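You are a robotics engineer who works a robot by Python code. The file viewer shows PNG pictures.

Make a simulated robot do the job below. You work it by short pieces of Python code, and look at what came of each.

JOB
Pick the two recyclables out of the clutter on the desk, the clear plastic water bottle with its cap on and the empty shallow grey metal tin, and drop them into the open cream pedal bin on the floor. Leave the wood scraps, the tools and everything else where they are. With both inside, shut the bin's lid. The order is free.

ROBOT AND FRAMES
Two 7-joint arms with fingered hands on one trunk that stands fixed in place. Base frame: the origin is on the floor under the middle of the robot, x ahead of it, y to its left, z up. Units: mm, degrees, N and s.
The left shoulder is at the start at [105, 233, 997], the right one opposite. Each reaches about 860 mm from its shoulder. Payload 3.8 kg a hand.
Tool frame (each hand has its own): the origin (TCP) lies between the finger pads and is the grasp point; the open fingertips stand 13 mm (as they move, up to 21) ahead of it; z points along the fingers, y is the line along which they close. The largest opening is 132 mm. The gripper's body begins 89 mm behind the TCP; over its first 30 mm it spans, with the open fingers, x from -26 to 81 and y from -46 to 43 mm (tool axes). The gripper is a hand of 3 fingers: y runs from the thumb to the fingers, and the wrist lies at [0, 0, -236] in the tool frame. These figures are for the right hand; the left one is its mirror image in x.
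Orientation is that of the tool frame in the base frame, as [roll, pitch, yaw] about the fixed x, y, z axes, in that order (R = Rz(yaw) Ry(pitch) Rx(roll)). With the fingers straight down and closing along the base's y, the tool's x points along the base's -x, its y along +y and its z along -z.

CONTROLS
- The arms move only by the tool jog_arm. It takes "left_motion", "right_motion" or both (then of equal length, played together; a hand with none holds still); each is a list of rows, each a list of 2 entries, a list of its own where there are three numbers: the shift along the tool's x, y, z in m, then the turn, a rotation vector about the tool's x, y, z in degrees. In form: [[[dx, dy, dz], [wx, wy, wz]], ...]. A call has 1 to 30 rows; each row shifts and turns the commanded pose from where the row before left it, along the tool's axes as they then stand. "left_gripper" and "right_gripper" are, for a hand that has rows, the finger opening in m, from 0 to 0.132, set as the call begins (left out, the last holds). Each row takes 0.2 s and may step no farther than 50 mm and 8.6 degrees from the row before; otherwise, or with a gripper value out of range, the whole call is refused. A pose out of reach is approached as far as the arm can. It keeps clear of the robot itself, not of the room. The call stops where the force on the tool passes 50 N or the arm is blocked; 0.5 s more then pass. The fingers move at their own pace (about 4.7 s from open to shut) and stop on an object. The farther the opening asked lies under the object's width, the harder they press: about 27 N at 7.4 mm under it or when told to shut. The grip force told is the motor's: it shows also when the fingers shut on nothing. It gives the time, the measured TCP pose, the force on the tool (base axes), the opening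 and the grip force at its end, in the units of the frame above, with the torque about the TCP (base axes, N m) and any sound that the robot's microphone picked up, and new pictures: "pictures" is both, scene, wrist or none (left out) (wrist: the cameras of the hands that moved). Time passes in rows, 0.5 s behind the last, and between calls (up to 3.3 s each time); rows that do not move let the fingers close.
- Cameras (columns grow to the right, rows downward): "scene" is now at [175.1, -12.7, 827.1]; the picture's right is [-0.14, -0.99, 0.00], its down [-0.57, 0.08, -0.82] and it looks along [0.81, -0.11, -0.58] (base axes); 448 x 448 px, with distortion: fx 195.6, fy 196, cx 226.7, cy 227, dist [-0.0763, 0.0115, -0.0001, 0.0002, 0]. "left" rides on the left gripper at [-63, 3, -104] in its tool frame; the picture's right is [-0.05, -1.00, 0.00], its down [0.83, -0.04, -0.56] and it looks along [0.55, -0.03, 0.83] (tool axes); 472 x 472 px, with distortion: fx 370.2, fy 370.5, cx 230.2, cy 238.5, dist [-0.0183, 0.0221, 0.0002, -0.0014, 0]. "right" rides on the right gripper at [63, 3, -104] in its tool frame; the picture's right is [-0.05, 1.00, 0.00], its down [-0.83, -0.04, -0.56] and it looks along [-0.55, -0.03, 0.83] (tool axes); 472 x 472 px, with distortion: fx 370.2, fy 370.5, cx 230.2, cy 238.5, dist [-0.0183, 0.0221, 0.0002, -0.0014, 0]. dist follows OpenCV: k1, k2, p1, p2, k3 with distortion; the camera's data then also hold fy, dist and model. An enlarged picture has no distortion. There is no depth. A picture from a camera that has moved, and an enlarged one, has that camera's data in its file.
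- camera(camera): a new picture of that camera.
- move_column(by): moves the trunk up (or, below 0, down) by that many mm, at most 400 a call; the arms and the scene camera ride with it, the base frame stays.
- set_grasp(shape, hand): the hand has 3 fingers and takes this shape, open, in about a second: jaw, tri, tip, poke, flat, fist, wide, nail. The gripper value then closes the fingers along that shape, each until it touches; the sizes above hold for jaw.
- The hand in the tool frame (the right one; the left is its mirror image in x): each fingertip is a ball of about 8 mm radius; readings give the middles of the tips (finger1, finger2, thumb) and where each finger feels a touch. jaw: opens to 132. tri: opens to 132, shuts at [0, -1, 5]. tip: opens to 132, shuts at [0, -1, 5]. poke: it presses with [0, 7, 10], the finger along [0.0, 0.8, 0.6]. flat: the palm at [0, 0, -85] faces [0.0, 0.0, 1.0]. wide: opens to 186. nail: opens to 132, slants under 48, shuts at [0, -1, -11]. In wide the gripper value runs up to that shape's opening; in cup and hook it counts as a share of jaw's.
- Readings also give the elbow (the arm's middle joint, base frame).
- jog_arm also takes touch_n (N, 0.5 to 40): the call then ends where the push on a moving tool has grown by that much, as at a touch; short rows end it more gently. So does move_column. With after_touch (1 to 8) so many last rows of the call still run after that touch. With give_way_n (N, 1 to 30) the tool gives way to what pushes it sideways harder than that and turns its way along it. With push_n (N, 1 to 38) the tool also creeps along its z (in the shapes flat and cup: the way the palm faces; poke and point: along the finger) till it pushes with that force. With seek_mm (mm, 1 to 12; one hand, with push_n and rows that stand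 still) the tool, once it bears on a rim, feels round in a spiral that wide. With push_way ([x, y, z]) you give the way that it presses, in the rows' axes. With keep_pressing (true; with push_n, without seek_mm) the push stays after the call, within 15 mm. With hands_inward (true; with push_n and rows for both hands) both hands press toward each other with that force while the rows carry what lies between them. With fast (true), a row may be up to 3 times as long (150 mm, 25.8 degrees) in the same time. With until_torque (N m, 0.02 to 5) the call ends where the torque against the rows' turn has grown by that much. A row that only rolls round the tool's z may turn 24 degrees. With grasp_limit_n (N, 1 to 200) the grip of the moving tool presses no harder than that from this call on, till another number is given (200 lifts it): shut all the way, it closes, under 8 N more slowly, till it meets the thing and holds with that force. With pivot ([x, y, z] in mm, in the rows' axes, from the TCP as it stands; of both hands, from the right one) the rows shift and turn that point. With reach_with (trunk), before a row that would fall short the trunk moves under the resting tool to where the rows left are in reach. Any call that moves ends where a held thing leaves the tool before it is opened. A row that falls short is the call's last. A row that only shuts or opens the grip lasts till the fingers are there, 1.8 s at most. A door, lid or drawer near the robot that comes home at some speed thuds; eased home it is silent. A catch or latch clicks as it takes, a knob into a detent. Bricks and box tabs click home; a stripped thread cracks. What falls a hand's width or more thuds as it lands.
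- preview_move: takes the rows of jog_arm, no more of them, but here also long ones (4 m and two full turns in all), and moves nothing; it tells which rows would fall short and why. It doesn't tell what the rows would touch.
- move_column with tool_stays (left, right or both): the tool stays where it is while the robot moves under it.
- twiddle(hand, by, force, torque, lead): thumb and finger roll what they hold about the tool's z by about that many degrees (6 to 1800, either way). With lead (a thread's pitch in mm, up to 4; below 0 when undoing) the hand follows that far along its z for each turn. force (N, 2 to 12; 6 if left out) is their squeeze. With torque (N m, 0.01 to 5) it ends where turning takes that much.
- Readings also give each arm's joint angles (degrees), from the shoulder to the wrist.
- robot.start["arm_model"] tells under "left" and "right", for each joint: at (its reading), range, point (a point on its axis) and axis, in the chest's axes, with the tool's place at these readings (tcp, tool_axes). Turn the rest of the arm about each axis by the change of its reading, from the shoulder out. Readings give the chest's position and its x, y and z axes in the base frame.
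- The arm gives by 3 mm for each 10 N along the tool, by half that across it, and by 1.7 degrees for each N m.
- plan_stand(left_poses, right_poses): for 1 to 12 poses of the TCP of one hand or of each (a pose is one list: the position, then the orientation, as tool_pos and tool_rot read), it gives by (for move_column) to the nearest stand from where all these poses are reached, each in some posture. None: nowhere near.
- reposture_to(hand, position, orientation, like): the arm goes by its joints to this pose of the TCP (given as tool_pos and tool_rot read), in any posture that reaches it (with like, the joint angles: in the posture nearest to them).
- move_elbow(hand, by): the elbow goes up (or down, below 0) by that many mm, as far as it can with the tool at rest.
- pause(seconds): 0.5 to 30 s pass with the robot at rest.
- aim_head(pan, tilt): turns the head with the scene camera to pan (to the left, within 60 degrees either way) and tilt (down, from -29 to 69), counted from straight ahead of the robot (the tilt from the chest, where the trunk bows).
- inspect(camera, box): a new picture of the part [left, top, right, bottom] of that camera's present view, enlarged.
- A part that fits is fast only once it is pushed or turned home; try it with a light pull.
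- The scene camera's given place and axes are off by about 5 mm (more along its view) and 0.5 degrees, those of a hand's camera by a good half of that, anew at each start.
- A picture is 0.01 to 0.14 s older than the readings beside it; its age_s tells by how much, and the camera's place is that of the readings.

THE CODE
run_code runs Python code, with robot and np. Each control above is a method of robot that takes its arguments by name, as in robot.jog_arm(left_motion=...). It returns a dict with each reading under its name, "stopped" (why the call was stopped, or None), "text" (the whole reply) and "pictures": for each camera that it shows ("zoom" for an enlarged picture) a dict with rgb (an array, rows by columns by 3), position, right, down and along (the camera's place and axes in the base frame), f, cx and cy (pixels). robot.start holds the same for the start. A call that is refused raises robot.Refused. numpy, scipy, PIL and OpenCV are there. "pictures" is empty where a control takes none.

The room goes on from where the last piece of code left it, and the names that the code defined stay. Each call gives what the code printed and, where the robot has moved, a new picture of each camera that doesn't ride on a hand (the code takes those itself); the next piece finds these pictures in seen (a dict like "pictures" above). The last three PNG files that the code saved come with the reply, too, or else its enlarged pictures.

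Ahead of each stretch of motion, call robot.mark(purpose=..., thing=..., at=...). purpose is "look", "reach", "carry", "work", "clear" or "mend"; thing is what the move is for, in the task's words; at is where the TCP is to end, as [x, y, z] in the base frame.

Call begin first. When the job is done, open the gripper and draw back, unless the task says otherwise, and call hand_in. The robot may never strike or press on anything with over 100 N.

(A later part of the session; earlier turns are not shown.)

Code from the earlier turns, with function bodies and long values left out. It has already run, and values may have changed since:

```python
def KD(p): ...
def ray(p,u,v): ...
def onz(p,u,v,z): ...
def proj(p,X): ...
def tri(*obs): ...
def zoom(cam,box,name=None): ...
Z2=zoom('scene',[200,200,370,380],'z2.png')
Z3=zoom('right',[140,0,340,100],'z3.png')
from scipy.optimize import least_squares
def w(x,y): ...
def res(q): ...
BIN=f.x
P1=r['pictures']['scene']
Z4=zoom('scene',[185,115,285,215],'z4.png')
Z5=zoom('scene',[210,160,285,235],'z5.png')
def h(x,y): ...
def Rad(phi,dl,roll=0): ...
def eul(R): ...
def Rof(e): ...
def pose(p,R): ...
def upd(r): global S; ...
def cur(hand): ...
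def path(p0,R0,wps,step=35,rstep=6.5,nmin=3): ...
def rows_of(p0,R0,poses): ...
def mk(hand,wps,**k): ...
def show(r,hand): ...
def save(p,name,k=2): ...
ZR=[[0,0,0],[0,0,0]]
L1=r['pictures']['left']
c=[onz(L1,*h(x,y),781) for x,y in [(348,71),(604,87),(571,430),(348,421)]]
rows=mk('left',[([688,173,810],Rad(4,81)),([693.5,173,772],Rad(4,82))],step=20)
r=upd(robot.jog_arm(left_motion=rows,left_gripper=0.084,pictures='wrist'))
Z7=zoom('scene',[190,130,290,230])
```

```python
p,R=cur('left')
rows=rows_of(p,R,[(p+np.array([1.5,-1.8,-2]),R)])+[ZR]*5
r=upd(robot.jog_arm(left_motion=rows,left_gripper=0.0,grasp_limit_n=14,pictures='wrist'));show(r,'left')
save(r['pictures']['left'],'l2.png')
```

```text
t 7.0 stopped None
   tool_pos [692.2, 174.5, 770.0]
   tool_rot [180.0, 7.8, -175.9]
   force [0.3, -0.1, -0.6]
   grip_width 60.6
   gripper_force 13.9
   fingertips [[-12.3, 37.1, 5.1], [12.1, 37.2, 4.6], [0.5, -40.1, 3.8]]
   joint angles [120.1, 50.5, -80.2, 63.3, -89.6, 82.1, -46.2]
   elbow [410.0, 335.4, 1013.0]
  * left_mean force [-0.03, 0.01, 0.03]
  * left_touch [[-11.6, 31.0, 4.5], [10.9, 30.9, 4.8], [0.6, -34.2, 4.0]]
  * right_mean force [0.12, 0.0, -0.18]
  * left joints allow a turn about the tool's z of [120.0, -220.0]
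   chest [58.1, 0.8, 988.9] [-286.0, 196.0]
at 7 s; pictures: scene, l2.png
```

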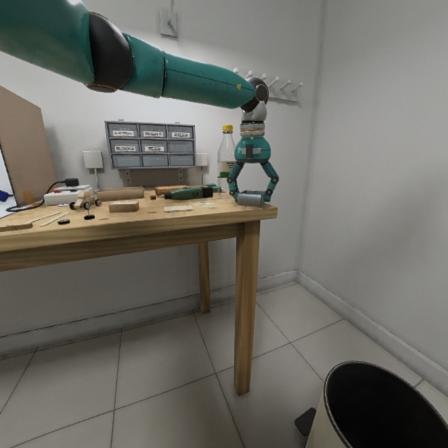

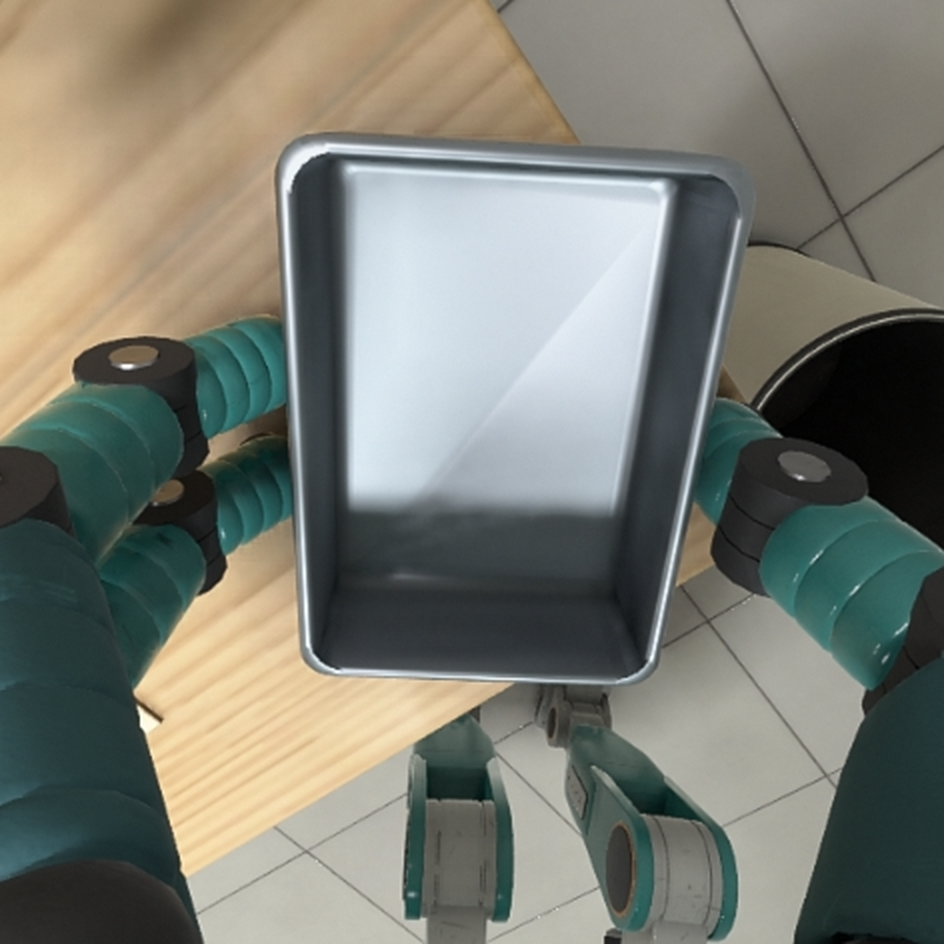

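```python
def lidframe(q):
    psi,al,rh,zh=q[:4]
    e=np.array([np.cos(np.radians(psi)),np.sin(np.radians(psi)),0]) # centre -> hinge
    H=np.r_[BIN[:2],zh]+rh*e
    a=np.radians(al);u=-e*np.cos(a)+np.array([0,0,1])*np.sin(a);n=e*np.sin(a)+np.array([0,0,1])*np.cos(a)
    ax=np.cross([0,0,1],e)
    return H,u,n,ax
def lidcirc(q,N=720):
    H,u,n,ax=lidframe(q);t=np.linspace(0,2*np.pi,N)
    return H+q[2]*u+q[4]*(np.outer(np.cos(t),u)+np.outer(np.sin(t),ax))
lobs=[(P0_left,*w(x,y)) for x,y in [(858,160),(830,195),(815,235),(830,258),(870,266)]]+[(Z3,65,96),(Z3,128,0),(Z3,97,52)]+[(Z2,256,275),(Z2,272,205),(Z2,290,145),(Z2,306,100)]+[(L1,*h(x,y)) for x,y in [(838,660),(850,698),(885,725)]]
def res(q):
    C=lidcirc(q);out=[]
    for p,u,v in lobs:
        o,d=ray(p,u,v);X=C-o;out.append(np.min(np.linalg.norm(X-np.outer(X@d,d),axis=1)))
    return out+[(q[2]-126)*.3,(q[3]-350)*.3,(q[4]-123)*.3]
f=least_squares(res,[-120,90,126,350,123],diff_step=1e-3);print(f.x,f.fun);LID=f.x
H,u,n,ax=lidframe(LID);print(H,u,n,ax,'top',H+u*(LID[2]+LID[4]))
def onplane(p,uu,vv,P,N):
    o,d=ray(p,uu,vv);return o+d*((P-o)@N)/(d@N)
wps=[([685,165,812],Rad(2,81)),([610,40,815],Rad(-15,77)),([540,-110,720],Rad(-32,72)),([530,-155,660],Rad(-35,72))]
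rows=mk('left',wps);print(len(rows),robot.preview_move(left_motion=rows)['text'])
```

```text
[-128.    87.6  116.9  360.5  127.4] [ 4.7  2.2  1.7  1.1  0.8  1.   0.4  0.7  1.4  3.3  2.6  0.4  2.6  2.   3.5 -2.7  3.1  1.3]
[ 464.  -283.9  360.5] [0. 0. 1.] [-0.6 -0.8  0. ] [ 0.8 -0.6  0. ] top [ 470.2 -276.   604.6]
16 every row is in reach
left fingertips at the last pose, as now bent (base frame): [[561.0, -133.0, 658.0], [543.0, -120.0, 651.0], [508.0, -190.0, 656.0]]
at 7 s; pictures: scene
```

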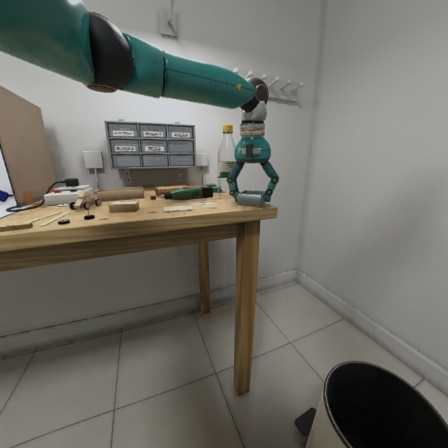

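```python
robot.mark(purpose='carry',thing='the grey metal tin, into the pedal bin',at=[543,-186,290])
wps=[([685,165,812],Rad(2,81)),([610,40,815],Rad(-15,77)),([545,-110,720],Rad(-34,73)),([535,-160,650],Rad(-38,73))]
rows=mk('left',wps)
r=upd(robot.jog_arm(left_motion=rows,pictures='wrist'));show(r,'left')
L3=r['pictures']['left'];save(L3,'l3.png')
```

```text
t 10.6 stopped None
   tool_pos [534.4, -161.4, 649.6]
   tool_rot [-179.9, 16.7, 141.8]
   force [-0.2, 0.0, -0.4]
   grip_width 59.7
   gripper_force 14.1
   fingertips [[-12.3, 37.1, 5.1], [12.1, 37.2, 4.6], [0.5, -40.1, 3.8]]
   joint angles [116.3, 17.9, -86.2, 75.1, -107.8, 66.1, -40.7]
   elbow [417.0, 166.7, 944.2]
  * left_touch [[-11.5, 32.6, 4.8], [11.2, 32.8, 5.2], [0.3, -33.5, 4.3]]
  * left joints allow a turn about the tool's z of [130.0, -240.0]
   chest [58.0, 0.7, 989.7] [-286.0, 196.0]
at 11 s; pictures: scene, l3.png
```

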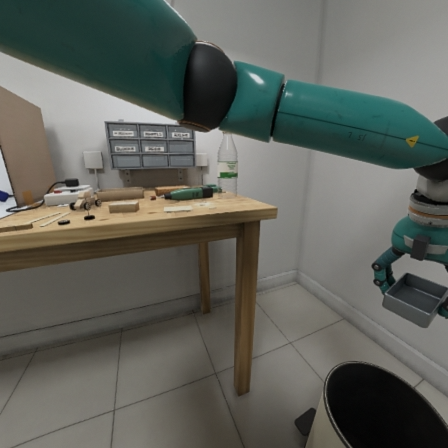

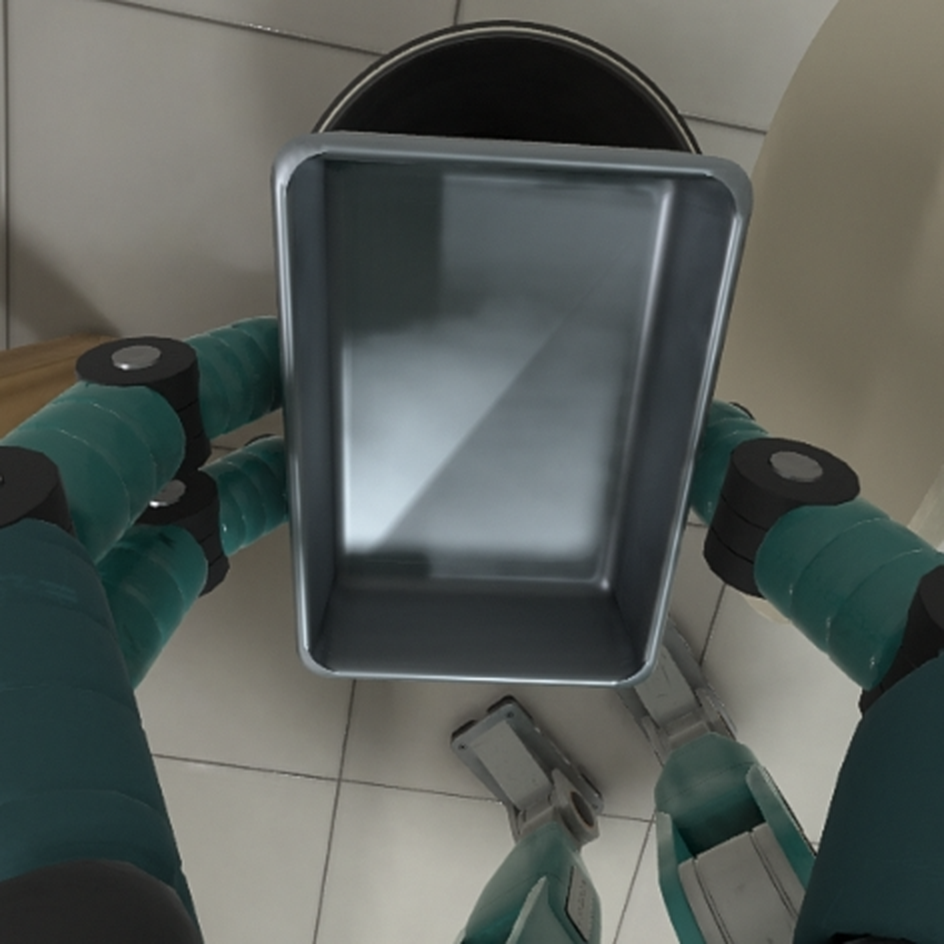

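```python
print([np.hypot(*(onz(L3,*h(x,y),347)[:2]-BIN[:2])) for x,y in [(316,130),(400,50),(505,24),(610,55),(695,150)]])
r=upd(robot.move_column(by=-100));show(r,'left');show(r,'right');print(r['chest axes'])
```

```text
[np.float64(120.24188801593054), np.float64(120.58848447377049), np.float64(120.67979622165936), np.float64(120.32447224300465), np.float64(120.20849674170348)]
t 12.9 stopped None
   tool_pos [535.0, -160.6, 550.1]
   tool_rot [-179.9, 16.9, 142.0]
   force [-0.8, 0.1, -0.8]
   grip_width 59.7
   gripper_force 13.6
   fingertips [[-12.3, 37.1, 5.1], [12.1, 37.2, 4.6], [0.5, -40.1, 3.8]]
   joint angles [118.2, 19.7, -82.4, 80.2, -113.5, 71.0, -37.6]
   elbow [436.9, 174.5, 822.7]
  * left_touch [[-11.9, 31.8, 4.7], [11.7, 31.7, 5.5], [0.3, -32.8, 4.1]]
   chest [78.8, 0.3, 891.2] [-186.0, 296.0]
t 12.9 stopped None
   tool_pos [567.9, -254.1, 962.4]
   tool_rot [-180.0, 0.1, -179.9]
   force [-0.1, 0.0, -0.7]
   grip_width 132.1
   gripper_force 0.0
   fingertips [[11.9, 73.6, 4.9], [-11.9, 74.0, 4.9], [0.4, -75.5, 4.0]]
   joint angles [164.2, 1.2, 94.4, 73.1, 67.4, 115.2, 43.8]
   elbow [365.1, -82.9, 1060.0]
  * left_touch [[-11.9, 31.8, 4.7], [11.7, 31.7, 5.5], [0.3, -32.8, 4.1]]
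   chest [78.8, 0.3, 891.2] [-186.0, 296.0]
[[0.7762, 0.0, -0.6305], [0.0, 1.0, 0.0], [0.6305, 0.0, 0.7762]]
at 13 s; pictures: scene
```

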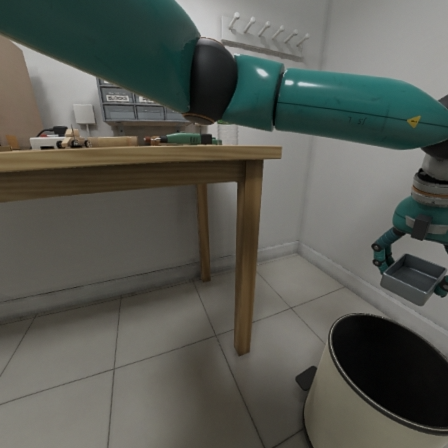

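```python
r=upd(robot.move_column(by=-100));show(r,'left');show(r,'right');print(r['chest axes'])
for z in (290,260,240):
    rows=mk('left',[([539,-180,370],Rad(-40,73)),([542,-190,z],Rad(-40,73))])
    print(z,robot.preview_move(left_motion=rows)['text'])
```

```text
t 14.7 stopped None
   tool_pos [534.3, -160.1, 451.0]
   tool_rot [-179.9, 17.0, 142.1]
   force [1.3, 0.4, -0.6]
   grip_width 59.7
   gripper_force 13.8
   fingertips [[-12.3, 37.1, 5.1], [12.1, 37.2, 4.6], [0.5, -40.1, 3.8]]
   joint angles [121.5, 21.9, -78.9, 88.2, -117.8, 77.6, -32.9]
   elbow [469.2, 177.1, 697.5]
  * left_touch [[-12.1, 32.2, 4.7], [11.1, 32.7, 4.7], [0.4, -32.9, 4.5]]
  * the right hand was carried 14.0 mm aside 
   chest [111.8, -0.7, 781.9] [-86.0, 396.0]
t 14.7 stopped None
   tool_pos [581.5, -254.7, 843.6]
   tool_rot [-179.9, -1.6, -179.8]
   force [0.3, 0.4, -0.7]
   grip_width 132.1
   gripper_force 0.0
   fingertips [[11.9, 73.6, 4.9], [-11.9, 74.0, 4.9], [0.4, -75.5, 4.0]]
   joint angles [169.8, -0.6, 92.6, 78.0, 64.7, 115.2, 40.5]
   elbow [390.9, -71.7, 944.1]
  * left_touch [[-12.1, 32.2, 4.7], [11.1, 32.7, 4.7], [0.4, -32.9, 4.5]]
  * the right hand was carried 14.0 mm aside 
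   chest [111.8, -0.7, 781.9] [-86.0, 396.0]
[[0.7027, 0.0, -0.7115], [0.0, 1.0, 0.0], [0.7115, 0.0, 0.7027]]
290 every row is in reach
left fingertips at the last pose, as now bent (base frame): [[576.0, -171.0, 287.0], [558.0, -156.0, 280.0], [517.0, -222.0, 285.0]]
260 every row is in reach
left fingertips at the last pose, as now bent (base frame): [[576.0, -171.0, 257.0], [558.0, -156.0, 250.0], [517.0, -222.0, 255.0]]
240 every row is in reach
left fingertips at the last pose, as now bent (base frame): [[576.0, -171.0, 237.0], [559.0, -156.0, 230.0], [517.0, -222.0, 235.0]]
at 15 s; pictures: scene
```

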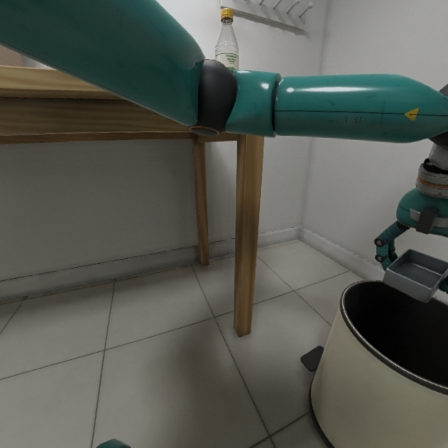

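```python
robot.mark(purpose='carry',thing='the grey metal tin, into the pedal bin',at=[542,-190,250])
rows=mk('left',[([537,-178,370],Rad(-40,73)),([542,-190,250],Rad(-40,73))],step=30)
r=upd(robot.jog_arm(left_motion=rows,pictures='wrist'));show(r,'left')
save(r['pictures']['left'],'l4.png')
```

```text
t 16.9 stopped None
   tool_pos [541.6, -189.8, 247.7]
   tool_rot [179.8, 16.8, 139.6]
   force [-0.2, 0.3, -0.3]
   grip_width 59.7
   gripper_force 13.8
   fingertips [[-12.3, 37.1, 5.1], [12.1, 37.2, 4.6], [0.5, -40.1, 3.8]]
   joint angles [106.4, 3.6, -88.3, 49.7, -125.6, 54.3, -47.5]
   elbow [399.0, 109.7, 600.1]
  * left_touch [[-12.3, 31.6, 4.7], [10.9, 32.1, 5.6], [-0.7, -32.6, 3.5]]
  * left joints allow a turn about the tool's z of [130.0, -240.0]
   chest [112.1, -0.7, 781.8] [-86.0, 396.0]
at 17 s; pictures: scene, l4.png
```

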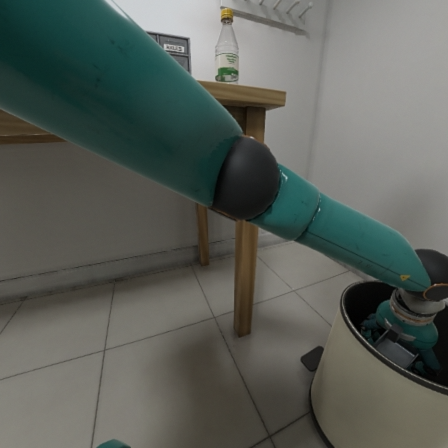

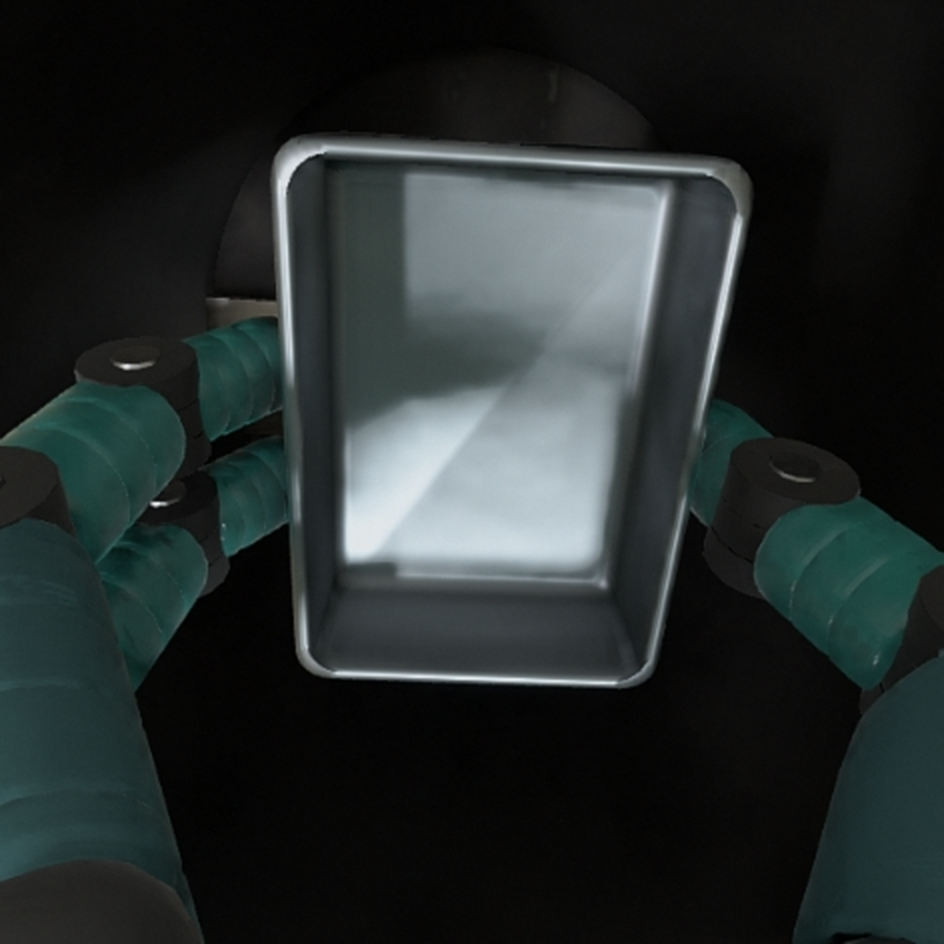

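```python
robot.mark(purpose='clear',thing='the grey metal tin',at=[535,-170,420])
rows=[ZR]*4+mk('left',[([537,-180,360],Rad(-40,73)),([535,-172,420],Rad(-39,72))],step=35)
r=upd(robot.jog_arm(left_motion=rows,left_gripper=0.095,pictures='wrist'));show(r,'left')
L5=r['pictures']['left'];save(L5,'l5.png')
```

```text
t 21.0 stopped None
   tool_pos [536.3, -170.8, 421.7]
   tool_rot [-179.9, 18.1, 141.2]
   force [0.1, 1.1, 0.0]
   grip_width 91.1
   gripper_force 0.1
   fingertips [[-11.5, 55.1, 4.4], [12.9, 54.4, 5.7], [-0.2, -57.4, 4.0]]
   joint angles [119.4, 19.6, -81.0, 84.8, -121.0, 73.9, -33.6]
   elbow [463.3, 173.5, 681.3]
  * left joints allow a turn about the tool's z of [150.0, -230.0]
  * heard thud
   chest [112.1, -0.7, 781.8] [-86.0, 396.0]
at 21 s; pictures: scene, l5.png
```

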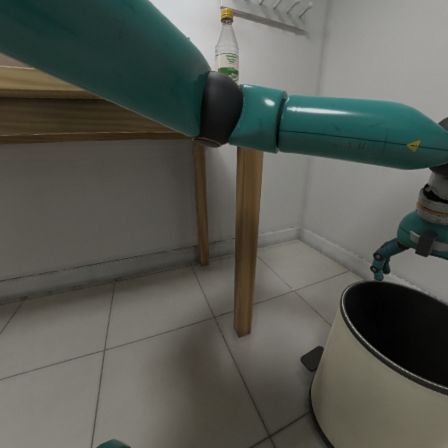

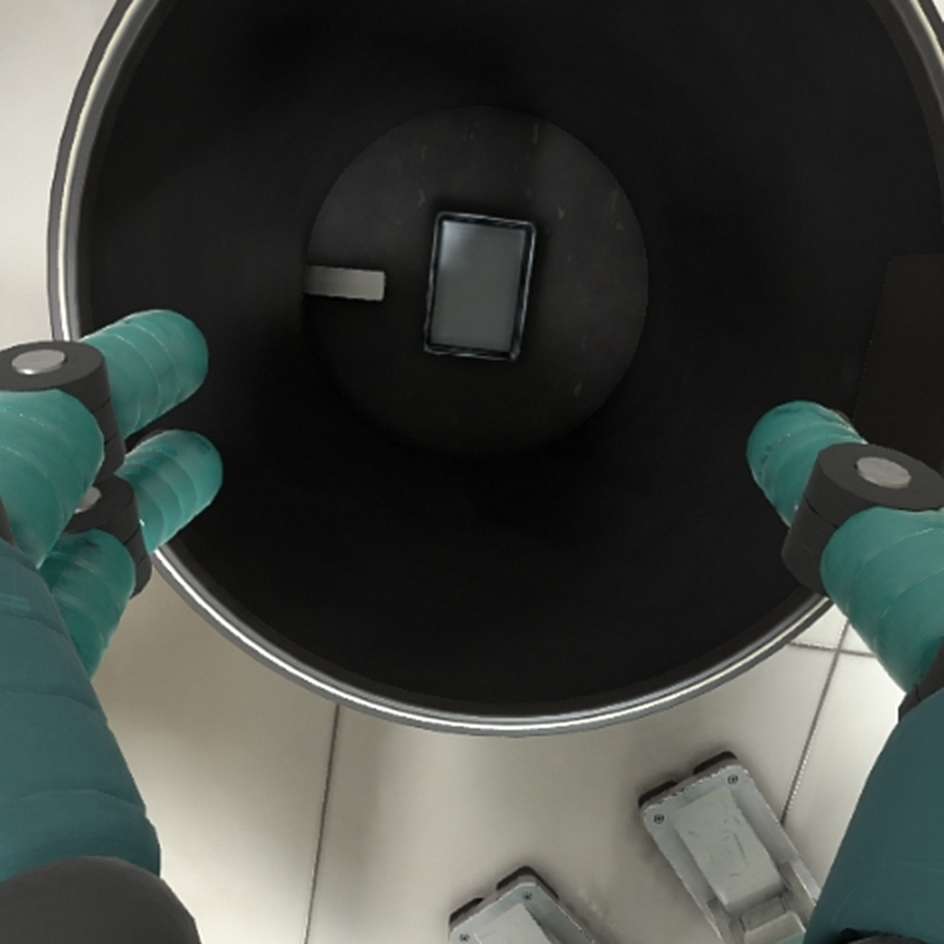

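```python
robot.mark(purpose='reach',thing='the clear plastic water bottle',at=[772,276,848])
r=upd(robot.move_column(by=200));show(r,'left');print(r['right_tool_pos'],r['right_elbow'])
Rb=Rad(15,25);G=np.array([772,276,848.]);PRE=G-115*Rb[:,2];print(PRE)
wps=[([545,-80,770],Rad(-22,58)),([585,110,890],Rad(3,35)),([635,220,910],Rad(13,26)),(PRE,Rb)]
rows=mk('left',wps);print(len(rows),robot.preview_move(left_motion=rows)['text'])
```

```text
t 24.1 stopped None
   tool_pos [535.0, -172.7, 619.9]
   tool_rot [-179.9, 18.1, 141.0]
   force [-0.9, 0.4, 0.4]
   grip_width 91.1
   gripper_force 0.1
   fingertips [[-11.5, 55.1, 4.4], [12.9, 54.4, 5.7], [-0.2, -57.4, 4.0]]
   joint angles [110.1, 14.5, -82.2, 71.1, -115.3, 66.5, -43.4]
   elbow [407.6, 158.2, 906.5]
   chest [57.5, -1.1, 989.1] [-286.0, 196.0]
[582.2, -253.7, 1040.2] [363.0, -109.0, 1147.2]
[671.3 249.  896.6]
19 every row is in reach
left fingertips at the last pose, as now bent (base frame): [[665.0, 306.0, 906.0], [656.0, 303.0, 884.0], [689.0, 196.0, 896.0]]
at 24 s; pictures: scene
```

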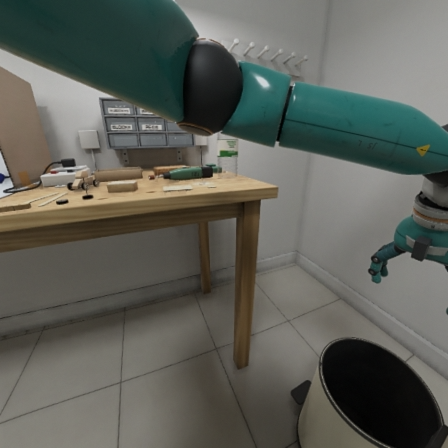

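```python
r=upd(robot.jog_arm(left_motion=rows,left_gripper=0.105,pictures='both'));show(r,'left')
L6=r['pictures']['left'];save(L6,'l6.png');P2=r['pictures']['scene']
Z8=zoom('scene',[170,70,300,200]);save(Z8,'z8.png')
```

```text
t 28.2 stopped None
   tool_pos [669.3, 251.0, 896.0]
   tool_rot [179.9, 64.9, -164.8]
   force [0.0, -0.3, -0.1]
   grip_width 101.5
   gripper_force 0.1
   fingertips [[-11.9, 60.1, 6.1], [11.2, 60.2, 5.3], [-0.2, -61.2, 3.5]]
   joint angles [111.9, 76.5, -74.8, 120.4, -151.7, 83.1, 2.8]
   elbow [332.1, 462.6, 1021.1]
  * left joints allow a turn about the tool's z of [210.0, -190.0]
   chest [57.4, -1.1, 989.2] [-286.0, 196.0]
at 28 s; pictures: scene, l6.png, z8.png
```

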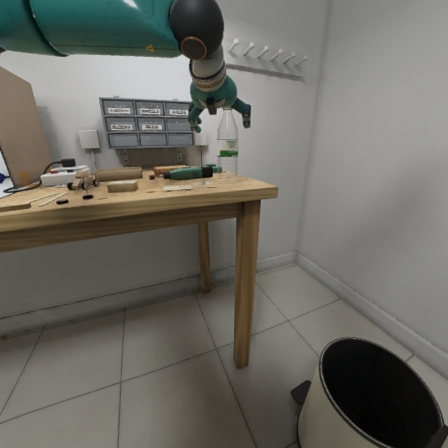

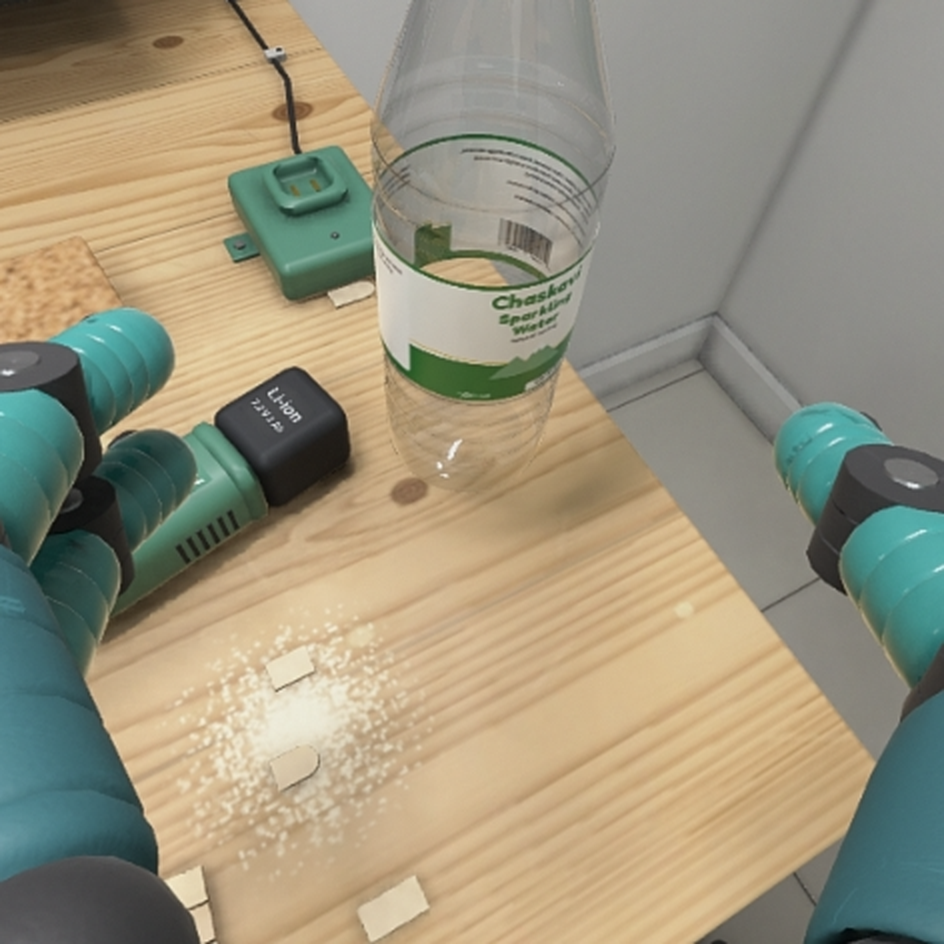

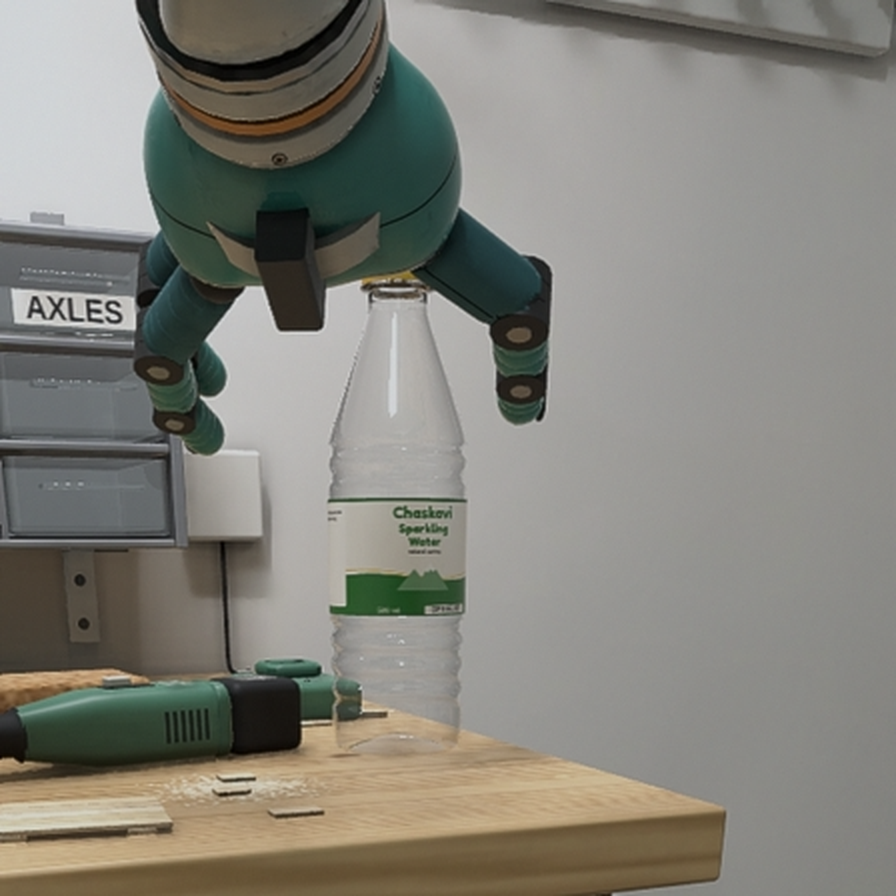

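```python
o,d=ray(Z4,*h(381,428));print('label top z',(o+d*(745-o[0])/d[0]))
o,d=ray(Z4,*h(381,574));print('label bot z',(o+d*(745-o[0])/d[0]))
for z in (856,858,860):
    pts=np.array([onz(L6,*h(x,y),z)[:2] for x,y in [(480,136),(420,147),(385,174),(545,150),(585,180),(385,240),(420,273),(480,288),(540,281),(580,260)]])
    f=least_squares(lambda q:np.linalg.norm(pts-q[:2],axis=1)-q[2],[770,275,30]);print(z,f.x,f.fun)
```

```text
label top z [745.  264.8 863. ]
label bot z [745.  264.7 814.3]
856 [779.8 274.3  33.3] [ 0.1  0.1 -0.4  0.2 -0.1 -0.4  0.7  0.1 -0.4 -0.1]
858 [777.3 273.7  32.8] [ 0.1  0.1 -0.4  0.2 -0.1 -0.3  0.7  0.1 -0.3 -0.1]
860 [774.8 273.2  32.3] [ 0.1  0.1 -0.4  0.2 -0.1 -0.3  0.7  0.1 -0.3 -0.1]
at 28 s; pictures: none, as the robot has not moved
```

```python
G=np.array([770.5,273.3,846.])
robot.mark(purpose='reach',thing='the clear plastic water bottle',at=G.tolist())
rows=mk('left',[(G,Rb)],step=22)
print(robot.preview_move(left_motion=rows)['text'])
r=upd(robot.jog_arm(left_motion=rows,left_gripper=0.09,pictures='wrist'));show(r,'left')
L7=r['pictures']['left'];save(L7,'l7.png')
```

```text
every row is in reach
left fingertips at the last pose, as now bent (base frame): [[766.0, 333.0, 856.0], [756.0, 330.0, 834.0], [791.0, 214.0, 846.0]]
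t 30.4 stopped None
   tool_pos [772.1, 273.2, 846.0]
   tool_rot [179.9, 64.9, -164.8]
   force [0.4, 0.4, 0.0]
   grip_width 89.2
   gripper_force 0.0
   fingertips [[-12.0, 53.9, 5.7], [12.2, 52.9, 5.3], [-0.2, -54.5, 4.2]]
   joint angles [109.5, 67.8, -77.9, 95.1, -155.6, 66.0, -1.4]
   elbow [362.8, 431.8, 988.9]
  * left joints allow a turn about the tool's z of [210.0, -190.0]
   chest [58.1, -0.4, 987.1] [-286.0, 196.0]
at 30 s; pictures: scene, l7.png
```

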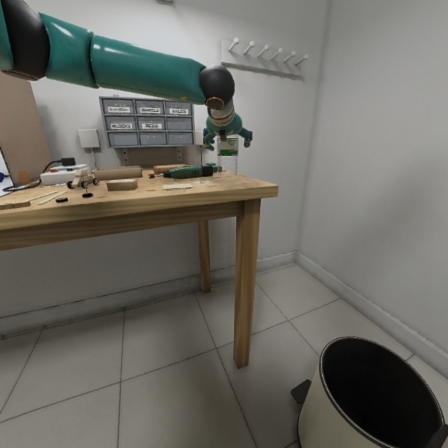

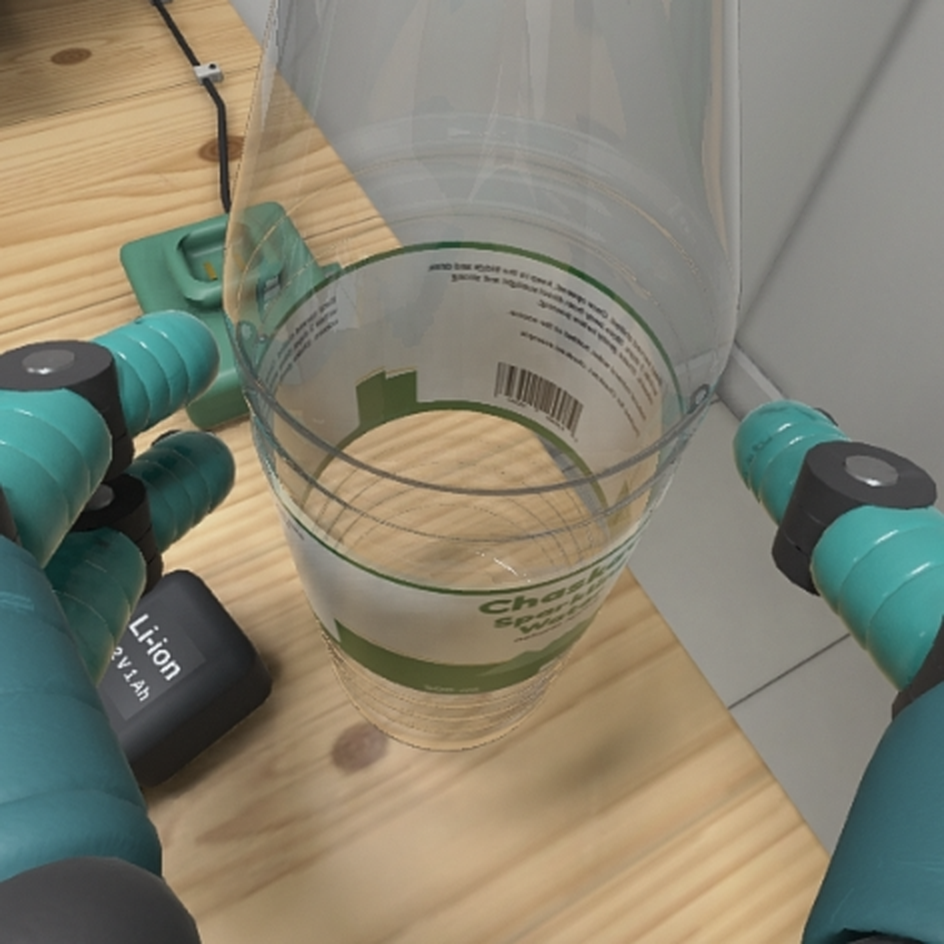

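```python
o1=[(L6,*h(x,y)) for x,y in [(480,136),(420,147),(385,174),(545,150),(585,180),(385,240),(420,273),(480,288),(540,281),(580,260)]]
o2=[(L7,*h(x,y)) for x,y in [(460,244),(360,266),(290,322),(570,270),(645,330),(680,410),(310,527),(390,578),(470,593),(560,578),(630,535)]]
f=least_squares(lambda q:[np.linalg.norm(onz(p,a,b,q[2])[:2]-q[:2])-q[3] for p,a,b in o1+o2],[770,275,860,30]);print(f.x,f.fun)
p,R=cur('left');loc=R.T@(np.r_[f.x[:2],p[2]-2]-p);print('bottle axis in tool',loc)
dy=float(np.clip(loc[1]+1,-4,4))
rows=[[[0,dy/1000,0],[0,0,0]]]+[ZR]*5
r=upd(robot.jog_arm(left_motion=rows,left_gripper=0.0,grasp_limit_n=12,pictures='wrist'));show(r,'left')
save(r['pictures']['left'],'l7.png')
```

```text
[775.9 273.3 859.1  32.4] [ 0.3  0.3 -0.1  0.3 -0.  -0.2  0.8  0.2 -0.3 -0.1  0.4 -0.1 -0.8 -0.  -0.4 -0.2 -0.4  0.1  0.2  0.1 -0.1]
bottle axis in tool [ 0.2 -0.9  4.2]
t 33.4 stopped None
   tool_pos [772.3, 273.3, 846.5]
   tool_rot [179.9, 65.0, -165.5]
   force [-0.2, 0.4, 0.1]
   grip_width 54.6
   gripper_force 12.3
   fingertips [[-11.2, 31.6, 4.4], [12.2, 35.0, 5.2], [0.2, -38.1, 3.6]]
   joint angles [109.4, 68.1, -77.9, 95.2, -155.5, 65.4, -1.7]
   elbow [361.5, 433.2, 991.8]
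  * left_mean force [-0.06, -0.02, 0.17]
  * left_touch [[-11.9, 25.8, 3.8], [12.1, 28.3, 4.4], [-0.5, -32.9, -0.2]]
  * right_mean force [-0.07, -0.13, 0.08]
  * left joints allow a turn about the tool's z of [210.0, -190.0]
   chest [58.1, -0.4, 987.1] [-286.0, 196.0]
at 33 s; pictures: scene, l7.png
```

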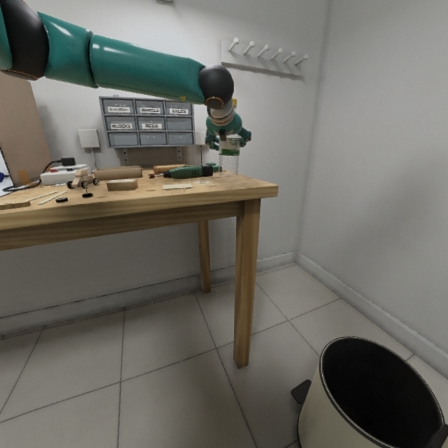

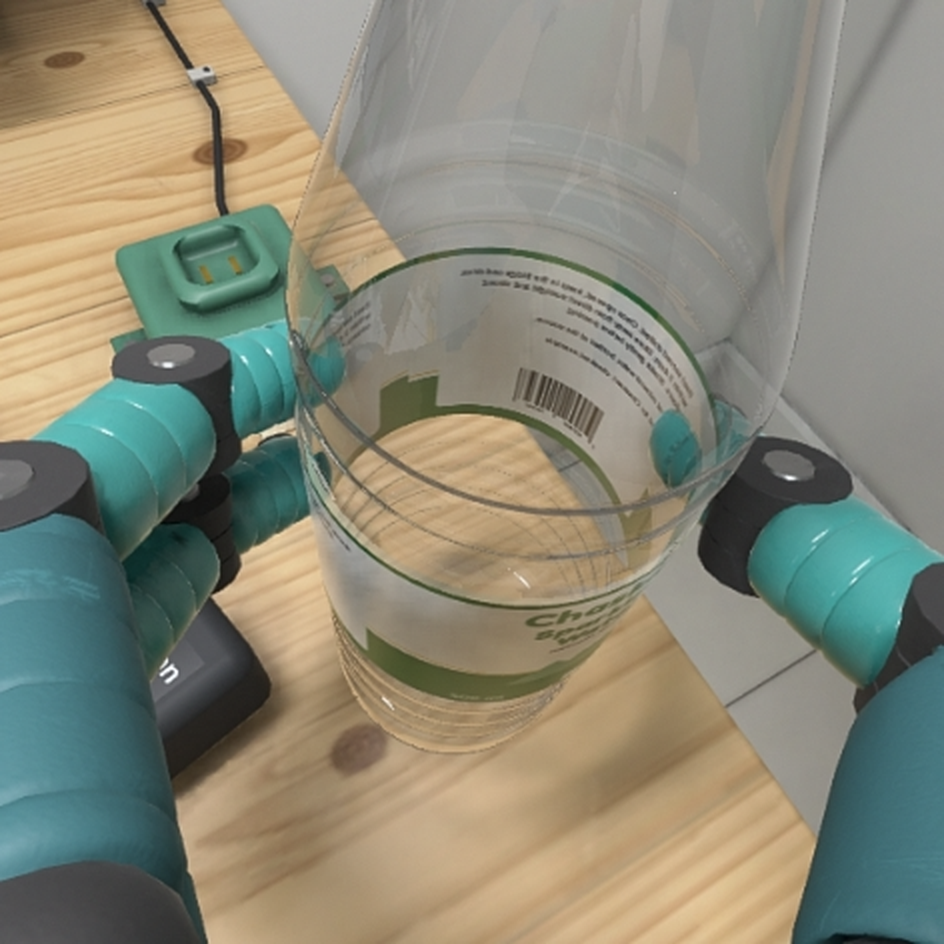

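```python
robot.mark(purpose='carry',thing='the water bottle, into the pedal bin',at=[546,-195,290])
wps=[([764,264,888],Rad(13,26)),([690,90,897],Rad(-10,33)),([595,-100,800],Rad(-32,47)),([553,-178,700],Rad(-40,56))]
rows=mk('left',wps);pv=robot.preview_move(left_motion=rows)['text'];print(len(rows),pv)
if 'every row is in reach' in pv:
    r=upd(robot.jog_arm(left_motion=rows,pictures='wrist'));show(r,'left')
    L8=r['pictures']['left'];save(L8,'l8.png')
```

```text
20 every row is in reach
left fingertips at the last pose, as now bent (base frame): [[586.0, -164.0, 705.0], [572.0, -150.0, 691.0], [533.0, -212.0, 699.0]]
t 37.8 stopped None
   tool_pos [554.4, -179.8, 701.0]
   tool_rot [-179.9, 34.1, 140.1]
   force [0.2, 0.3, -0.9]
   grip_width 54.5
   gripper_force 12.0
   fingertips [[-11.2, 31.6, 4.4], [12.2, 35.0, 5.2], [0.2, -38.1, 3.6]]
   joint angles [116.0, 23.6, -84.1, 87.6, -125.9, 60.5, -29.6]
   elbow [422.0, 196.7, 950.6]
  * left_touch [[-10.6, 26.4, 3.4], [11.3, 28.9, 3.6], [0.4, -32.4, 0.5]]
  * left joints allow a turn about the tool's z of [200.0, -240.0]
   chest [56.8, -0.7, 989.3] [-286.0, 196.0]
at 38 s; pictures: scene, l8.png
```

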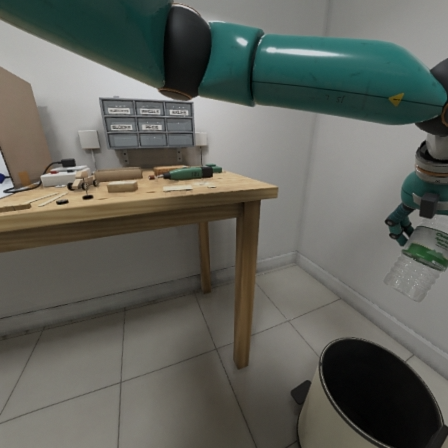

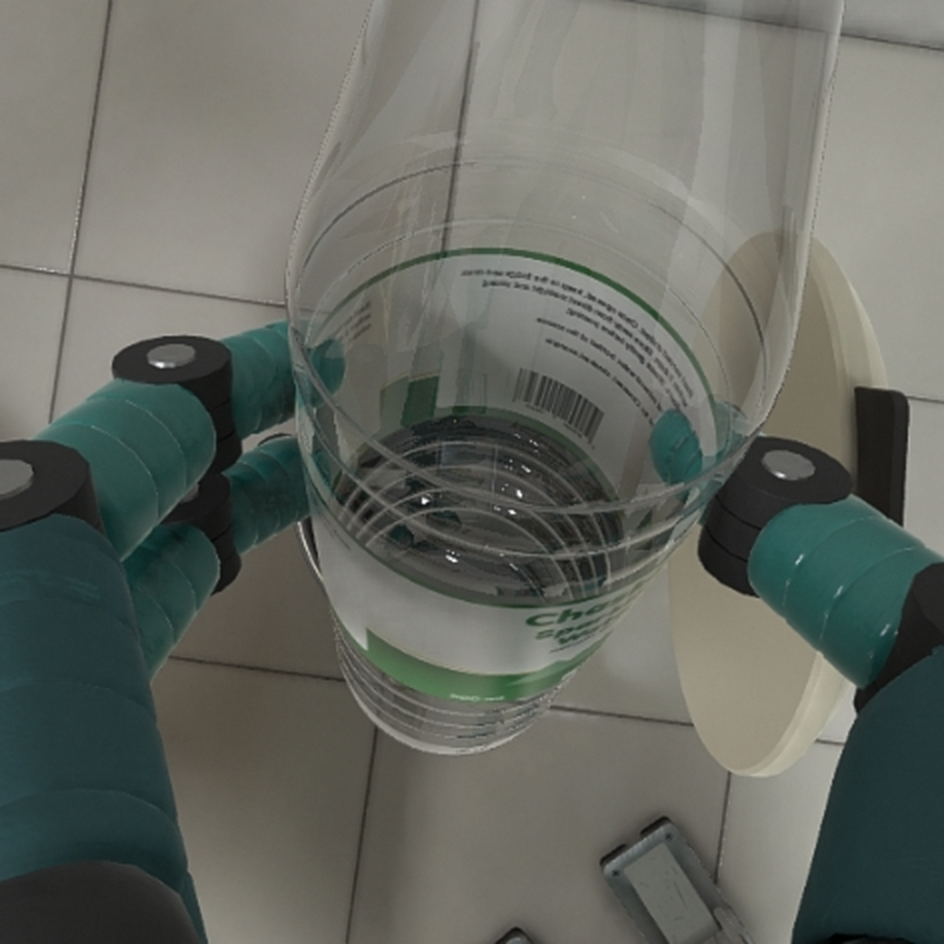

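```python
ZL=zoom('left',[300,100,472,400]);save(ZL,'zl.png')
rows=mk('left',[([548,-190,600],Rad(-40,59)),([545,-194,510],Rad(-40,61))],step=30);pv=robot.preview_move(left_motion=rows)['text'];print(len(rows),pv)
if 'every row is in reach' in pv:
    r=upd(robot.jog_arm(left_motion=rows,pictures='wrist'));show(r,'left')
    L9=r['pictures']['left'];save(L9,'l9.png')
```

```text
9 every row is in reach
left fingertips at the last pose, as now bent (base frame): [[577.0, -179.0, 512.0], [563.0, -163.0, 501.0], [524.0, -226.0, 507.0]]
t 40.0 stopped None
   tool_pos [545.1, -196.7, 511.0]
   tool_rot [179.9, 29.4, 140.1]
   force [0.0, -0.9, -0.6]
   grip_width 54.5
   gripper_force 11.6
   fingertips [[-11.2, 31.6, 4.4], [12.2, 35.0, 5.2], [0.2, -38.1, 3.6]]
   joint angles [100.8, 7.0, -92.0, 58.2, -131.8, 45.9, -36.2]
   elbow [375.7, 137.3, 842.7]
  * left_touch [[-11.0, 25.9, 5.0], [11.2, 29.3, 4.3], [0.1, -33.2, 0.6]]
  * left joints allow a turn about the tool's z of [160.0, -240.0]
   chest [56.7, -0.7, 989.3] [-286.0, 196.0]
at 40 s; pictures: scene, zl.png, l9.png
```

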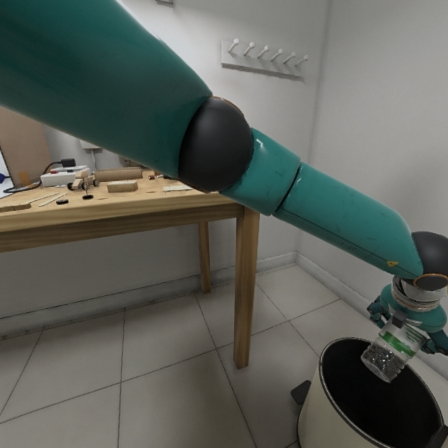

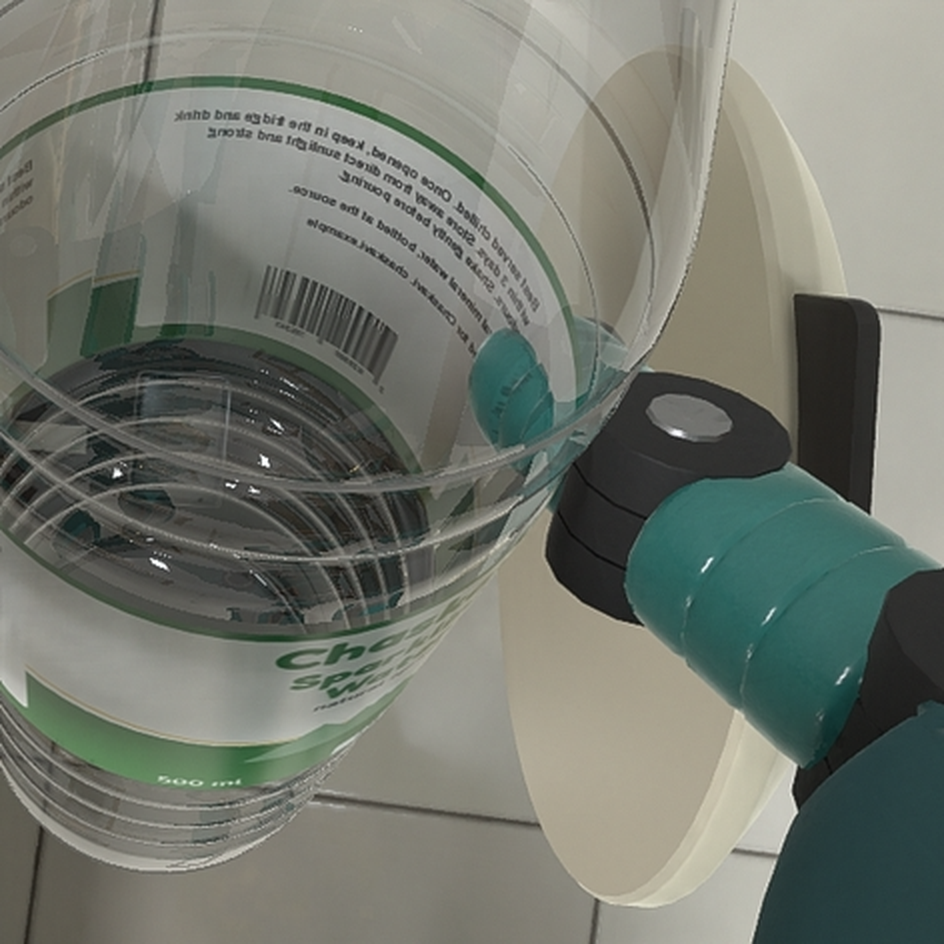

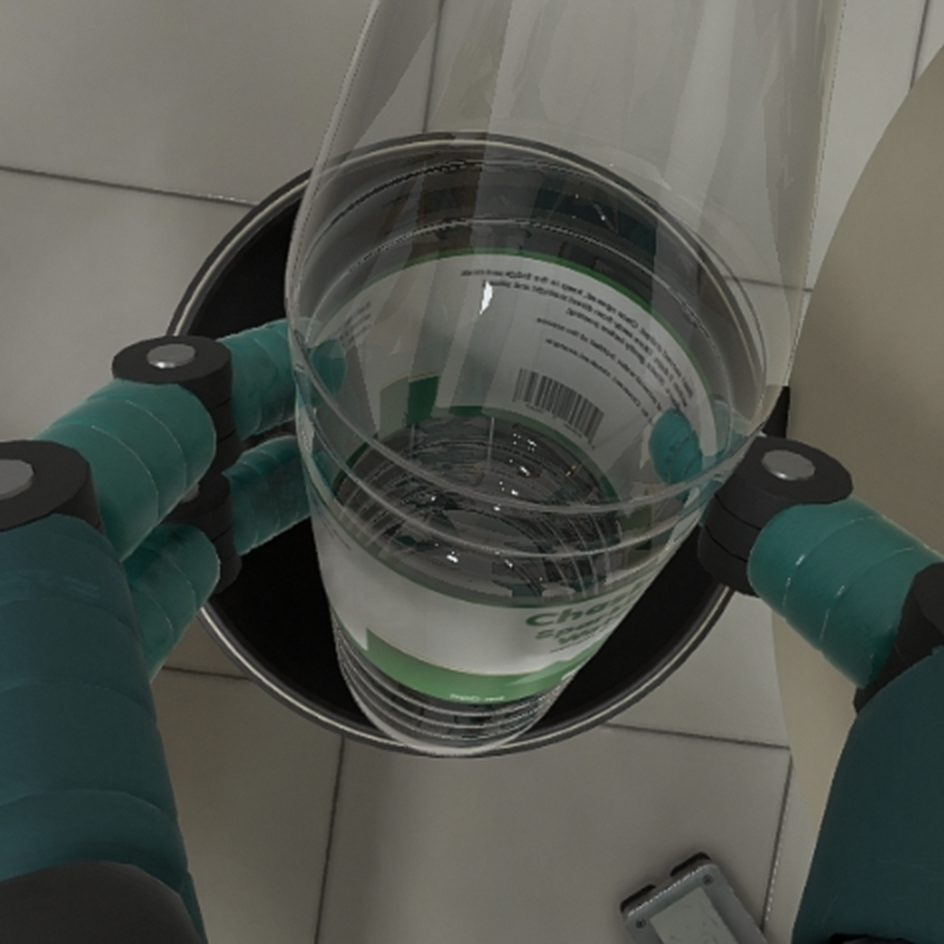

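```python
robot.mark(purpose='carry',thing='the water bottle, into the pedal bin',at=[545,-196,305])
r=upd(robot.move_column(by=-205));show(r,'left');print(r['right_tool_pos'],r['right_tool_rot'],r['right_elbow'],r['right_joint angles'])
L10=robot.camera(camera='left')['pictures']['left'];save(L10,'l10.png')
R2=robot.camera(camera='right')['pictures']['right'];save(R2,'r2.png')
```

```text
t 43.1 stopped None
   tool_pos [545.6, -194.5, 306.8]
   tool_rot [179.9, 29.3, 140.1]
   force [0.3, 0.0, -0.6]
   grip_width 54.5
   gripper_force 12.4
   fingertips [[-11.2, 31.6, 4.4], [12.2, 35.0, 5.2], [0.2, -38.1, 3.6]]
   joint angles [106.7, 14.0, -86.0, 74.2, -143.9, 58.3, -30.1]
   elbow [427.1, 162.6, 600.9]
  * left_touch [[-10.4, 25.9, 4.9], [11.9, 29.1, 4.1], [0.0, -32.7, 0.6]]
   chest [113.2, 0.3, 776.4] [-81.0, 401.0]
[582.5, -255.5, 835.1] [180.0, -2.0, -179.9] [393.7, -71.7, 940.3] [169.8, -0.7, 92.4, 78.3, 64.7, 115.2, 40.3]
at 43 s; pictures: scene, l10.png, r2.png
```

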